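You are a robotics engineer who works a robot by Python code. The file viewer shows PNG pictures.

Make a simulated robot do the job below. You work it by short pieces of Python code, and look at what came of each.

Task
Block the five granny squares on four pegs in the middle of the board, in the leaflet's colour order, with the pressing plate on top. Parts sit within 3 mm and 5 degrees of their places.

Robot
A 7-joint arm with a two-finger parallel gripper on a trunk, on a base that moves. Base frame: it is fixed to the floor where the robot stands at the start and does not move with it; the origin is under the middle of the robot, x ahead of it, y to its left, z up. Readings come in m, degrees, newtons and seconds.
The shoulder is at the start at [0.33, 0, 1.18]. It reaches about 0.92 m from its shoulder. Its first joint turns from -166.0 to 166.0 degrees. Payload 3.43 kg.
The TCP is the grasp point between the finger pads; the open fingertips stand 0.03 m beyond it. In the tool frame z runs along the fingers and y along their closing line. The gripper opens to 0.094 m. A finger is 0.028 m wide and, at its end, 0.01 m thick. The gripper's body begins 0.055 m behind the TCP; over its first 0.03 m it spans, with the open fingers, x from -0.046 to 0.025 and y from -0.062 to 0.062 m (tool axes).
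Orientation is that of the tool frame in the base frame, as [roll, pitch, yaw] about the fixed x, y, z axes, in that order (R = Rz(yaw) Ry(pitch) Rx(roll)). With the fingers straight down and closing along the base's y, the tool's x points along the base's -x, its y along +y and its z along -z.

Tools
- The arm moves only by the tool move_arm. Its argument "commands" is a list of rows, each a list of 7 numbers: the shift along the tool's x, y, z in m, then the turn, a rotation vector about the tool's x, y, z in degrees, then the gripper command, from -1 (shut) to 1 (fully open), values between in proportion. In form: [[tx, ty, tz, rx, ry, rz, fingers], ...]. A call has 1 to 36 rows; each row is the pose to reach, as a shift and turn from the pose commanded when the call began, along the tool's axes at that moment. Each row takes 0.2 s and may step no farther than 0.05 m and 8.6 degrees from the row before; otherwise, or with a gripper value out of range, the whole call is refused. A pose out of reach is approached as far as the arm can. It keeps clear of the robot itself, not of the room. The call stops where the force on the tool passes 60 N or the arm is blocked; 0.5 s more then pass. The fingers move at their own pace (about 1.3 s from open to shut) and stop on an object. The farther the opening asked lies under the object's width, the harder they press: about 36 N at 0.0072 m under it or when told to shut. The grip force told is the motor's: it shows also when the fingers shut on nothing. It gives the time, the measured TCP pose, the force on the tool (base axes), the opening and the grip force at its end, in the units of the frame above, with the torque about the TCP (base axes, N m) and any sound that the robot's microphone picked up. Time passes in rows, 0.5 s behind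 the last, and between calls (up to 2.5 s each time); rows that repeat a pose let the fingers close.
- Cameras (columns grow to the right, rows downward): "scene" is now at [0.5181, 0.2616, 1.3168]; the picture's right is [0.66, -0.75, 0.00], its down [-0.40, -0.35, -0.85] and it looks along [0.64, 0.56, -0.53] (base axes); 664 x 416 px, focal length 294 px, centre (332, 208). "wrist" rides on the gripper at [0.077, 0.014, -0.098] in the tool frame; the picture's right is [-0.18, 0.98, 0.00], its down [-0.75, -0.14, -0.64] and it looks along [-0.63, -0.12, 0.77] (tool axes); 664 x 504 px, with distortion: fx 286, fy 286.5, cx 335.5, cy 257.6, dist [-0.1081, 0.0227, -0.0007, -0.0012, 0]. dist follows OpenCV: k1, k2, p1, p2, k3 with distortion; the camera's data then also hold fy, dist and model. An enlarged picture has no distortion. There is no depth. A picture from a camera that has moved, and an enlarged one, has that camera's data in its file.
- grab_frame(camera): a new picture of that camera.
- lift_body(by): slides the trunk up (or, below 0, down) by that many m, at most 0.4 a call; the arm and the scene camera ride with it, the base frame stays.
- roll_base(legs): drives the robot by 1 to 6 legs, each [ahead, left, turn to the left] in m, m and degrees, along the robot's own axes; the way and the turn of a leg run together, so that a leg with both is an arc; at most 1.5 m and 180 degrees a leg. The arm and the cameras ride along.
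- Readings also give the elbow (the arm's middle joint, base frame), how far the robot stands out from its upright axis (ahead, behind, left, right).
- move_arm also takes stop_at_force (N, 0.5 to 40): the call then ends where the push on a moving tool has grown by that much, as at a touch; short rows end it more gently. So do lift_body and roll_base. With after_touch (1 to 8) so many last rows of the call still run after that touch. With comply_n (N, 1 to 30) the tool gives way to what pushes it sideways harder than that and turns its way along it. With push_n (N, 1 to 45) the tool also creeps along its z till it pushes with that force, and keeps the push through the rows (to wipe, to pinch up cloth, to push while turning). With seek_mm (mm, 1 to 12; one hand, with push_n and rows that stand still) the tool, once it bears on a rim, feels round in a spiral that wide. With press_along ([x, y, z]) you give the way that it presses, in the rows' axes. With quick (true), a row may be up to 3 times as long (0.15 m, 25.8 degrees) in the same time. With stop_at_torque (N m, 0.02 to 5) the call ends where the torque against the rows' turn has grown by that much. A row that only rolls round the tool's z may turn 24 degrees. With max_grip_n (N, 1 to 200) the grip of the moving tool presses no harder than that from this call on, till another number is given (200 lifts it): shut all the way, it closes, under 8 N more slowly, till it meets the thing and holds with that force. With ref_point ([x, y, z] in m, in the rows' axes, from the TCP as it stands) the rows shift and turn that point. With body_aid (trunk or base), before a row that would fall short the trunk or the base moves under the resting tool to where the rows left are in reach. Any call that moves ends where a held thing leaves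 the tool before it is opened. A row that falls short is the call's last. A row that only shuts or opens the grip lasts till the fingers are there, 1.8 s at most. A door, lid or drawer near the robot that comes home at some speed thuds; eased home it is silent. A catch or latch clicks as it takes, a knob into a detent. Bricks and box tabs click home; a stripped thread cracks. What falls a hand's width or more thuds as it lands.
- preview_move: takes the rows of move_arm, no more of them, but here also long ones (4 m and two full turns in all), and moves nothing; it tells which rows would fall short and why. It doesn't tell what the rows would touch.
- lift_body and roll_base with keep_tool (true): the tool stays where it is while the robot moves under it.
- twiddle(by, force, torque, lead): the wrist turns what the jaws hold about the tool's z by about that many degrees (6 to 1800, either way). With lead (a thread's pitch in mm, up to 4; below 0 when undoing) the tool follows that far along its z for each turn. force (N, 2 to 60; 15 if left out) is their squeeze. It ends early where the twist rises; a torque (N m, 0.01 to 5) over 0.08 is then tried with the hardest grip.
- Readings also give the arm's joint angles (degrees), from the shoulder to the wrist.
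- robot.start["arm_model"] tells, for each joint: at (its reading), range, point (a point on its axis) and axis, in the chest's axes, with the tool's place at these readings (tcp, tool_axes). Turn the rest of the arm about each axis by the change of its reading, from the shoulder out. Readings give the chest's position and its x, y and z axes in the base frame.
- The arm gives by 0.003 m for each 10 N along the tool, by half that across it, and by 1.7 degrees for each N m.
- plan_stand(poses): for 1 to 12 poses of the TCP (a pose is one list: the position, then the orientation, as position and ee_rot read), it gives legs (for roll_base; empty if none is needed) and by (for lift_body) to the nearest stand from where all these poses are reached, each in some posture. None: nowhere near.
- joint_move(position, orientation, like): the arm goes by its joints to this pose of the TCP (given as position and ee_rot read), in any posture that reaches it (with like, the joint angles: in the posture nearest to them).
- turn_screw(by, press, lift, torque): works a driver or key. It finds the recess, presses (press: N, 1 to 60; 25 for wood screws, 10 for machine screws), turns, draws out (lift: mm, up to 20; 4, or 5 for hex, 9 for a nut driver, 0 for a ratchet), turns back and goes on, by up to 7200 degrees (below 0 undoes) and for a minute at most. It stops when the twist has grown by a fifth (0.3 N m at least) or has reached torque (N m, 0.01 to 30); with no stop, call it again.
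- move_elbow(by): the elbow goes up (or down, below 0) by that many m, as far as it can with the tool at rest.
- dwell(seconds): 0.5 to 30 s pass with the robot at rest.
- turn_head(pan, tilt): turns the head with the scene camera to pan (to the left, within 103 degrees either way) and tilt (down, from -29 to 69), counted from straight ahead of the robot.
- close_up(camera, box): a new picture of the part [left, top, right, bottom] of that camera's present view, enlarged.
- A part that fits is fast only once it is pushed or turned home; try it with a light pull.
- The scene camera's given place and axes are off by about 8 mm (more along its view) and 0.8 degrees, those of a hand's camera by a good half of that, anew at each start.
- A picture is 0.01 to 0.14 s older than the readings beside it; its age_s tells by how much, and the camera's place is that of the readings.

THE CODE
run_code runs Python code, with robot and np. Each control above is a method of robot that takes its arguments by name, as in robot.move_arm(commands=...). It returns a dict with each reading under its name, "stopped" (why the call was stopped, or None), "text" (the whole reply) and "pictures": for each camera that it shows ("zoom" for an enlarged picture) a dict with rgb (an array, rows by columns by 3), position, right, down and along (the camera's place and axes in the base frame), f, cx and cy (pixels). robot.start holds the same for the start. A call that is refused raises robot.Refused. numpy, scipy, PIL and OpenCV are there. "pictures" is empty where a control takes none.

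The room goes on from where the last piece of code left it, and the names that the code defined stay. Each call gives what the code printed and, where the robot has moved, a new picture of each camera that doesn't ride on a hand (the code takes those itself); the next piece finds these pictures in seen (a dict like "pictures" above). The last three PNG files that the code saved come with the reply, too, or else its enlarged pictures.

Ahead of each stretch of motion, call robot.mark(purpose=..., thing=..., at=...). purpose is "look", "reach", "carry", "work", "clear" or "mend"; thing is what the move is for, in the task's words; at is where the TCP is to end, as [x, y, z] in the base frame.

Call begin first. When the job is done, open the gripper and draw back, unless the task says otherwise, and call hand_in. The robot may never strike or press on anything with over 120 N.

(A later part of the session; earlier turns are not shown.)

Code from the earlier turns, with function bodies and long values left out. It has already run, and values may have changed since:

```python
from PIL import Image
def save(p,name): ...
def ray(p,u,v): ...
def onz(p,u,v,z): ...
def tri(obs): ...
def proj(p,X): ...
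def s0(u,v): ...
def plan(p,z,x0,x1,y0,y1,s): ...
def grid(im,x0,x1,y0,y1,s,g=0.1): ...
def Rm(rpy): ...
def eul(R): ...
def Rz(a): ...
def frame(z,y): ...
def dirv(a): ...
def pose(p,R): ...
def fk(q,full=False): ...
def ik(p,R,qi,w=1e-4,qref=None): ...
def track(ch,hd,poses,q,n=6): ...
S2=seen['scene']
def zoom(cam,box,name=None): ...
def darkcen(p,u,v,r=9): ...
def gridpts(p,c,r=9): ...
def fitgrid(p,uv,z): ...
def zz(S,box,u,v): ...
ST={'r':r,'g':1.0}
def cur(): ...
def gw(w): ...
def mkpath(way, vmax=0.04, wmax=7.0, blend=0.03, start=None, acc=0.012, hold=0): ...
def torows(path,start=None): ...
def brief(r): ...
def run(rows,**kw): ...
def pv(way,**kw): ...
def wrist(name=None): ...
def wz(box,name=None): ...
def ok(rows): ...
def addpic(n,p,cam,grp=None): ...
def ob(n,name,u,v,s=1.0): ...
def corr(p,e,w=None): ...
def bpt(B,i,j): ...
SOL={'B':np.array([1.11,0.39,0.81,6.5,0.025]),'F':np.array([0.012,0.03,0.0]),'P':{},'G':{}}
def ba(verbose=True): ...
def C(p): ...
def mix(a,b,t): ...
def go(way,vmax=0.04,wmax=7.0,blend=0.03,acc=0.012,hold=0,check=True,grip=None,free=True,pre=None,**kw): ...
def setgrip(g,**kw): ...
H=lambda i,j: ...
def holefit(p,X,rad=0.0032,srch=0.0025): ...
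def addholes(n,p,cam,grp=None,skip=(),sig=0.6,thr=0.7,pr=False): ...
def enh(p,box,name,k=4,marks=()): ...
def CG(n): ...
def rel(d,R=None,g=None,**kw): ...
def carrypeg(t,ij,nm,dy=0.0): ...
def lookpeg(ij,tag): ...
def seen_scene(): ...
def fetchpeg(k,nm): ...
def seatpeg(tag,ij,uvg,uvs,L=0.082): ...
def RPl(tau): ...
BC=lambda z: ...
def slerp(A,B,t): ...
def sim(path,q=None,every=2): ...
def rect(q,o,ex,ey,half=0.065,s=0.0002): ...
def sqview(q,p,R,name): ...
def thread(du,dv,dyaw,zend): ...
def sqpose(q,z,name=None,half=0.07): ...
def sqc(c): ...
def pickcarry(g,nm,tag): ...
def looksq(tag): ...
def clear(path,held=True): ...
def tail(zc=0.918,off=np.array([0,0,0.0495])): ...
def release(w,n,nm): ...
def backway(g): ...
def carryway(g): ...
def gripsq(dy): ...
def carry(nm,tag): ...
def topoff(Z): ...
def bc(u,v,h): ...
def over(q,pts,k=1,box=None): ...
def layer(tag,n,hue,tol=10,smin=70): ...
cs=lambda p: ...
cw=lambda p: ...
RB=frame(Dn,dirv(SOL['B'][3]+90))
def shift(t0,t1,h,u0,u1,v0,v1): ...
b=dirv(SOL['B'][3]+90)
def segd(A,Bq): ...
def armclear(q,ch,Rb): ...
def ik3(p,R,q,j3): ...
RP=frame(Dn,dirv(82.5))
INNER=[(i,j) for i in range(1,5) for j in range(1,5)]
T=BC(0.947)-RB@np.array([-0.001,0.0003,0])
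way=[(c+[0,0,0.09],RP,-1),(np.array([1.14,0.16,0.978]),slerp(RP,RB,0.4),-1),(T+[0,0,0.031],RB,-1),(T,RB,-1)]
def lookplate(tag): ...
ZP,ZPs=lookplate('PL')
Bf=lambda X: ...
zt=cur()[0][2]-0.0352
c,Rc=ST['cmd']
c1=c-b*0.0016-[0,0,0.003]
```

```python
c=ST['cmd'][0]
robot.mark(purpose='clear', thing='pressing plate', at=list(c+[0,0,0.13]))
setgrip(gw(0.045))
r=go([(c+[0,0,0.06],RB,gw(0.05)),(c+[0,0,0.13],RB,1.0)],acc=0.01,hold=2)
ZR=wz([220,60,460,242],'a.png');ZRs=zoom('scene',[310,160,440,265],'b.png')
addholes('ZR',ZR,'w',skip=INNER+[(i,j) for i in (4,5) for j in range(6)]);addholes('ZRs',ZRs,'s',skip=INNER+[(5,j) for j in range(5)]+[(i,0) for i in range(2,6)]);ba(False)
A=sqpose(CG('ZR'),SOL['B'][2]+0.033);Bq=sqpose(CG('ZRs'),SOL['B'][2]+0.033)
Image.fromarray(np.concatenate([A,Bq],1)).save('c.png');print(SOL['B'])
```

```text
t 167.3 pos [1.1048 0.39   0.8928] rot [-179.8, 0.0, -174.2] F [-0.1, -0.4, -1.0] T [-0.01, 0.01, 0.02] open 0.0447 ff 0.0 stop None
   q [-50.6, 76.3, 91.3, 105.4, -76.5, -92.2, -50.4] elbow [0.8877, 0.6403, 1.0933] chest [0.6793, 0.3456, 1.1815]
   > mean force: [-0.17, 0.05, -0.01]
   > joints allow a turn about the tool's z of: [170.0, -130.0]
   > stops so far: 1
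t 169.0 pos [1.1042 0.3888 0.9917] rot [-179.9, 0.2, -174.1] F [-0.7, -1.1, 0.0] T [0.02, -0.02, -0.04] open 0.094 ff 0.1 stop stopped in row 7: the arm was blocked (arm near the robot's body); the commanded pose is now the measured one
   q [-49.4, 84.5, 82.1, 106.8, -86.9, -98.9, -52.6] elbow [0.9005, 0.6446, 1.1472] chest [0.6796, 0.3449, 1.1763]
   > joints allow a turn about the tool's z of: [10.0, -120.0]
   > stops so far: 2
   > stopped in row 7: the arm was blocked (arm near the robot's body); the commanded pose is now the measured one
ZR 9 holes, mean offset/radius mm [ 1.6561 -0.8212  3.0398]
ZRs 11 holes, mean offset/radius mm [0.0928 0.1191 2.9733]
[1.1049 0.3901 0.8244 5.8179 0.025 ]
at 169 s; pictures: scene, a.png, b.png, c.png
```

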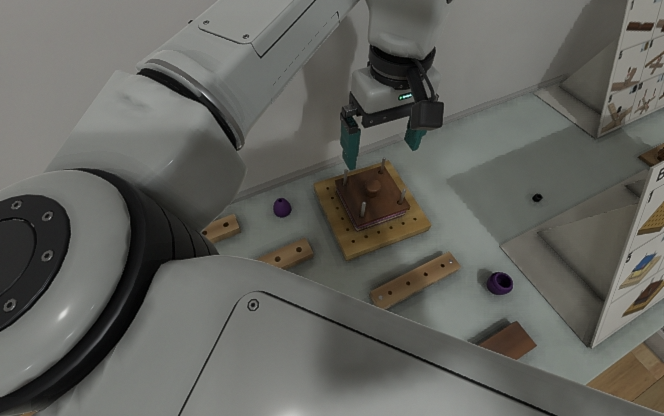

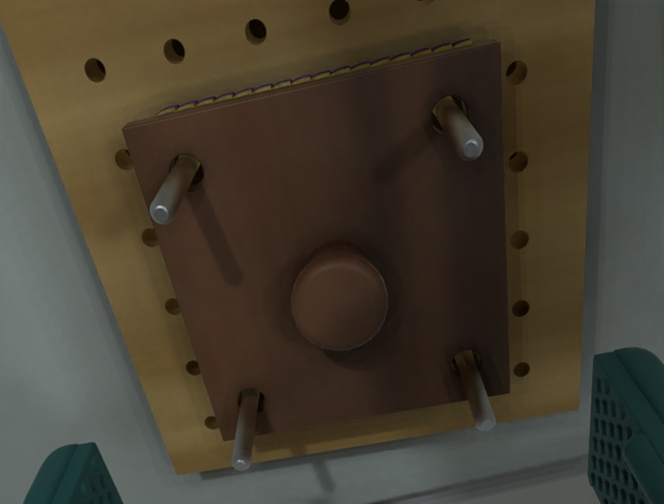

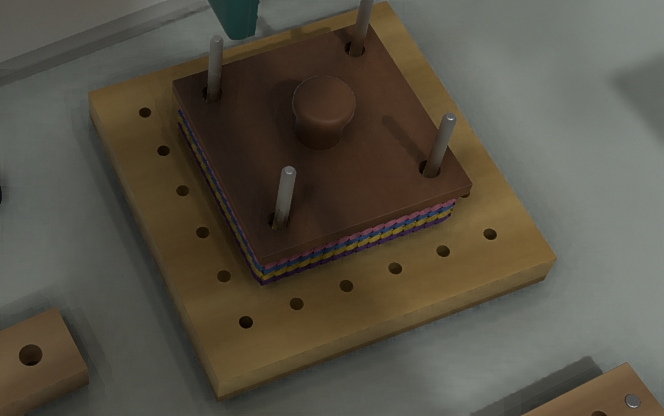

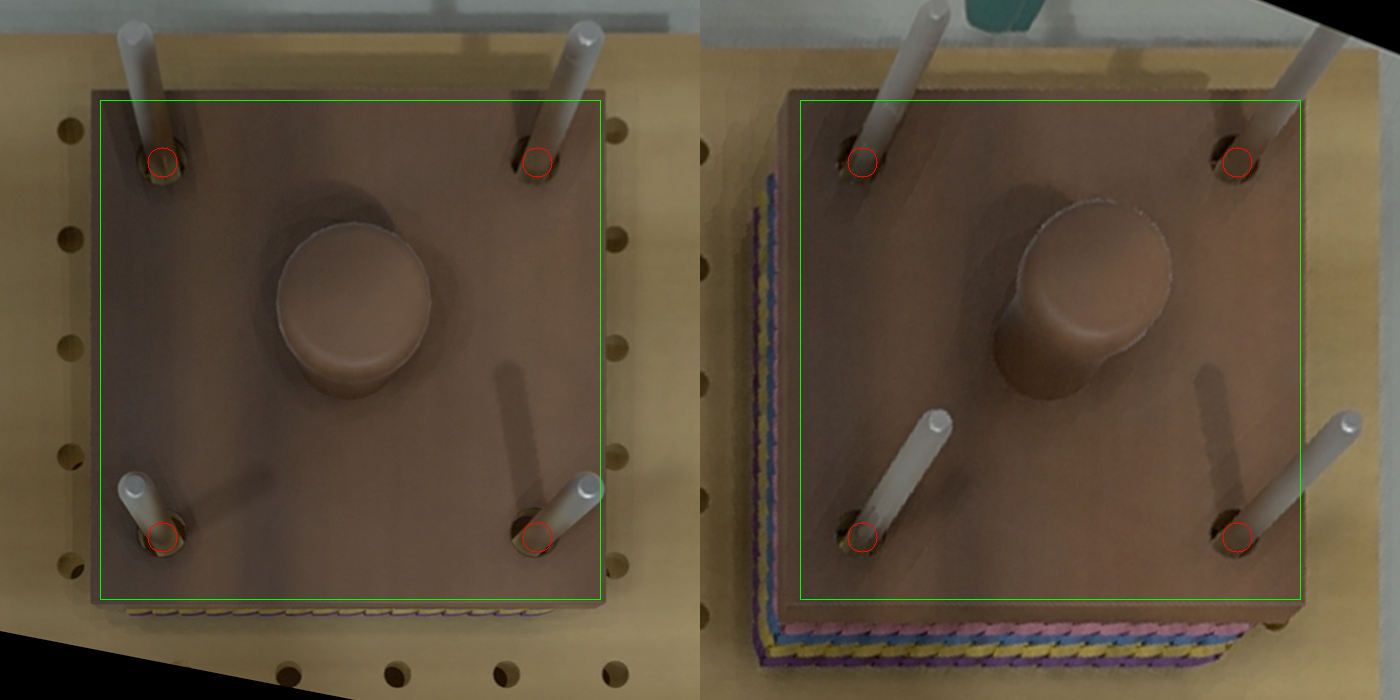

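```python
p=cur()[0]
robot.mark(purpose='clear', thing='pressing plate', at=list(p+[0,0,0.08]))
r=robot.lift_body(by=0.08);ST['r']=r;brief(r)
SF=seen_scene();zoom('scene',[300,170,440,280],'a.png')
ar=(0.75,1.35,-0.1,0.95,0.0015)
Image.fromarray(np.concatenate([plan(cs(S2),0.81,*ar),plan(cs(SF),0.81,*ar)],0)).save('b.png')
wrist('c.png');
```

```text
t 170.6 pos [1.1032 0.3905 1.0724] rot [-179.9, 0.2, -174.1] F [-0.2, 0.5, 0.1] T [-0.04, -0.02, 0.03] open 0.094 ff 0.1 stop None
   q [-49.5, 84.3, 82.1, 106.8, -86.7, -98.9, -52.6] elbow [0.8997, 0.6438, 1.2252] chest [0.6809, 0.3454, 1.2577]
   > stops so far: 2
at 171 s; pictures: scene, a.png, b.png, c.png
```

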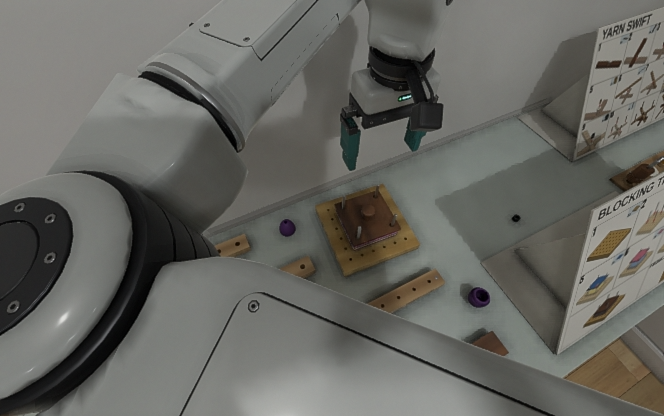

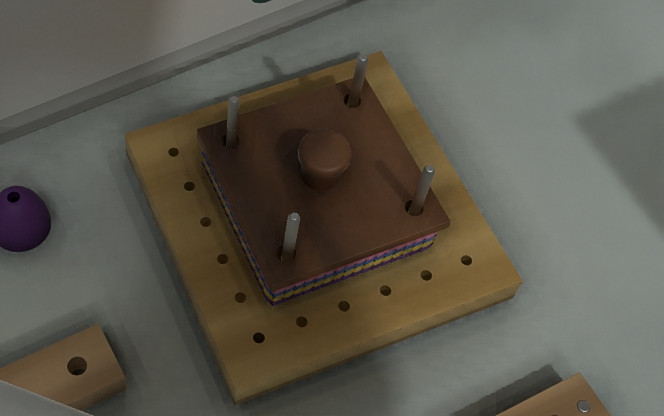

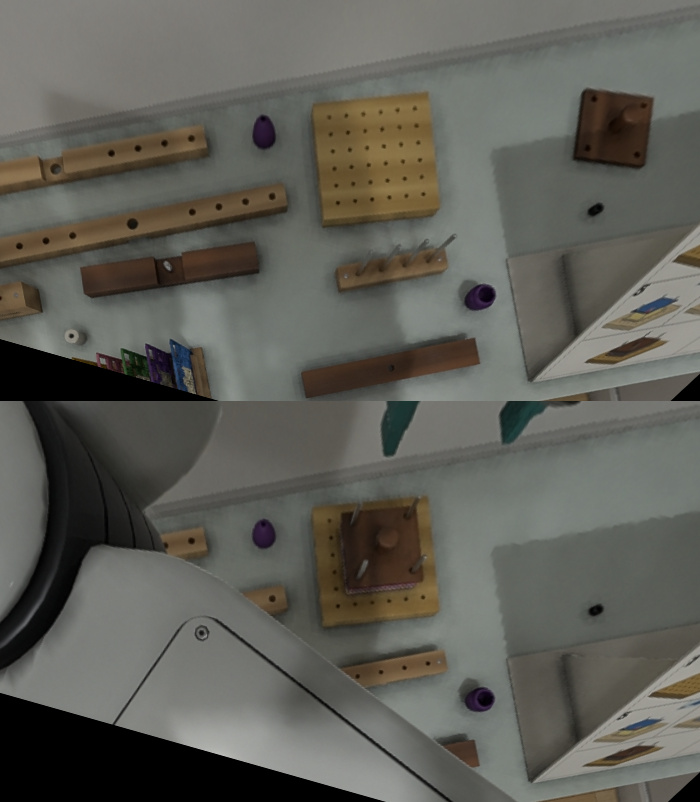

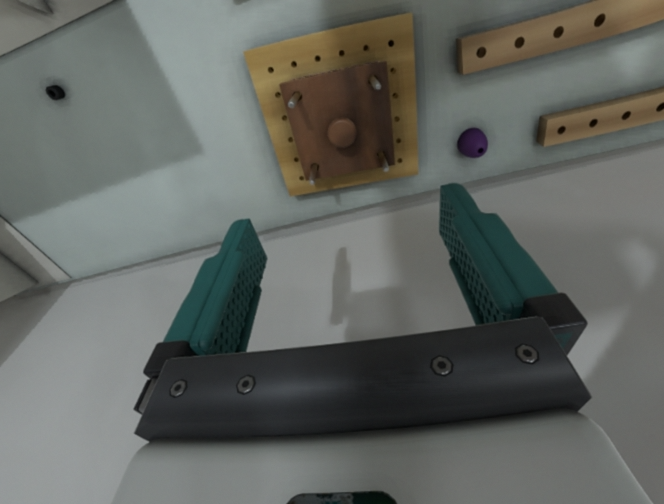

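Request:
hand_in()

```text
Handed in.
```

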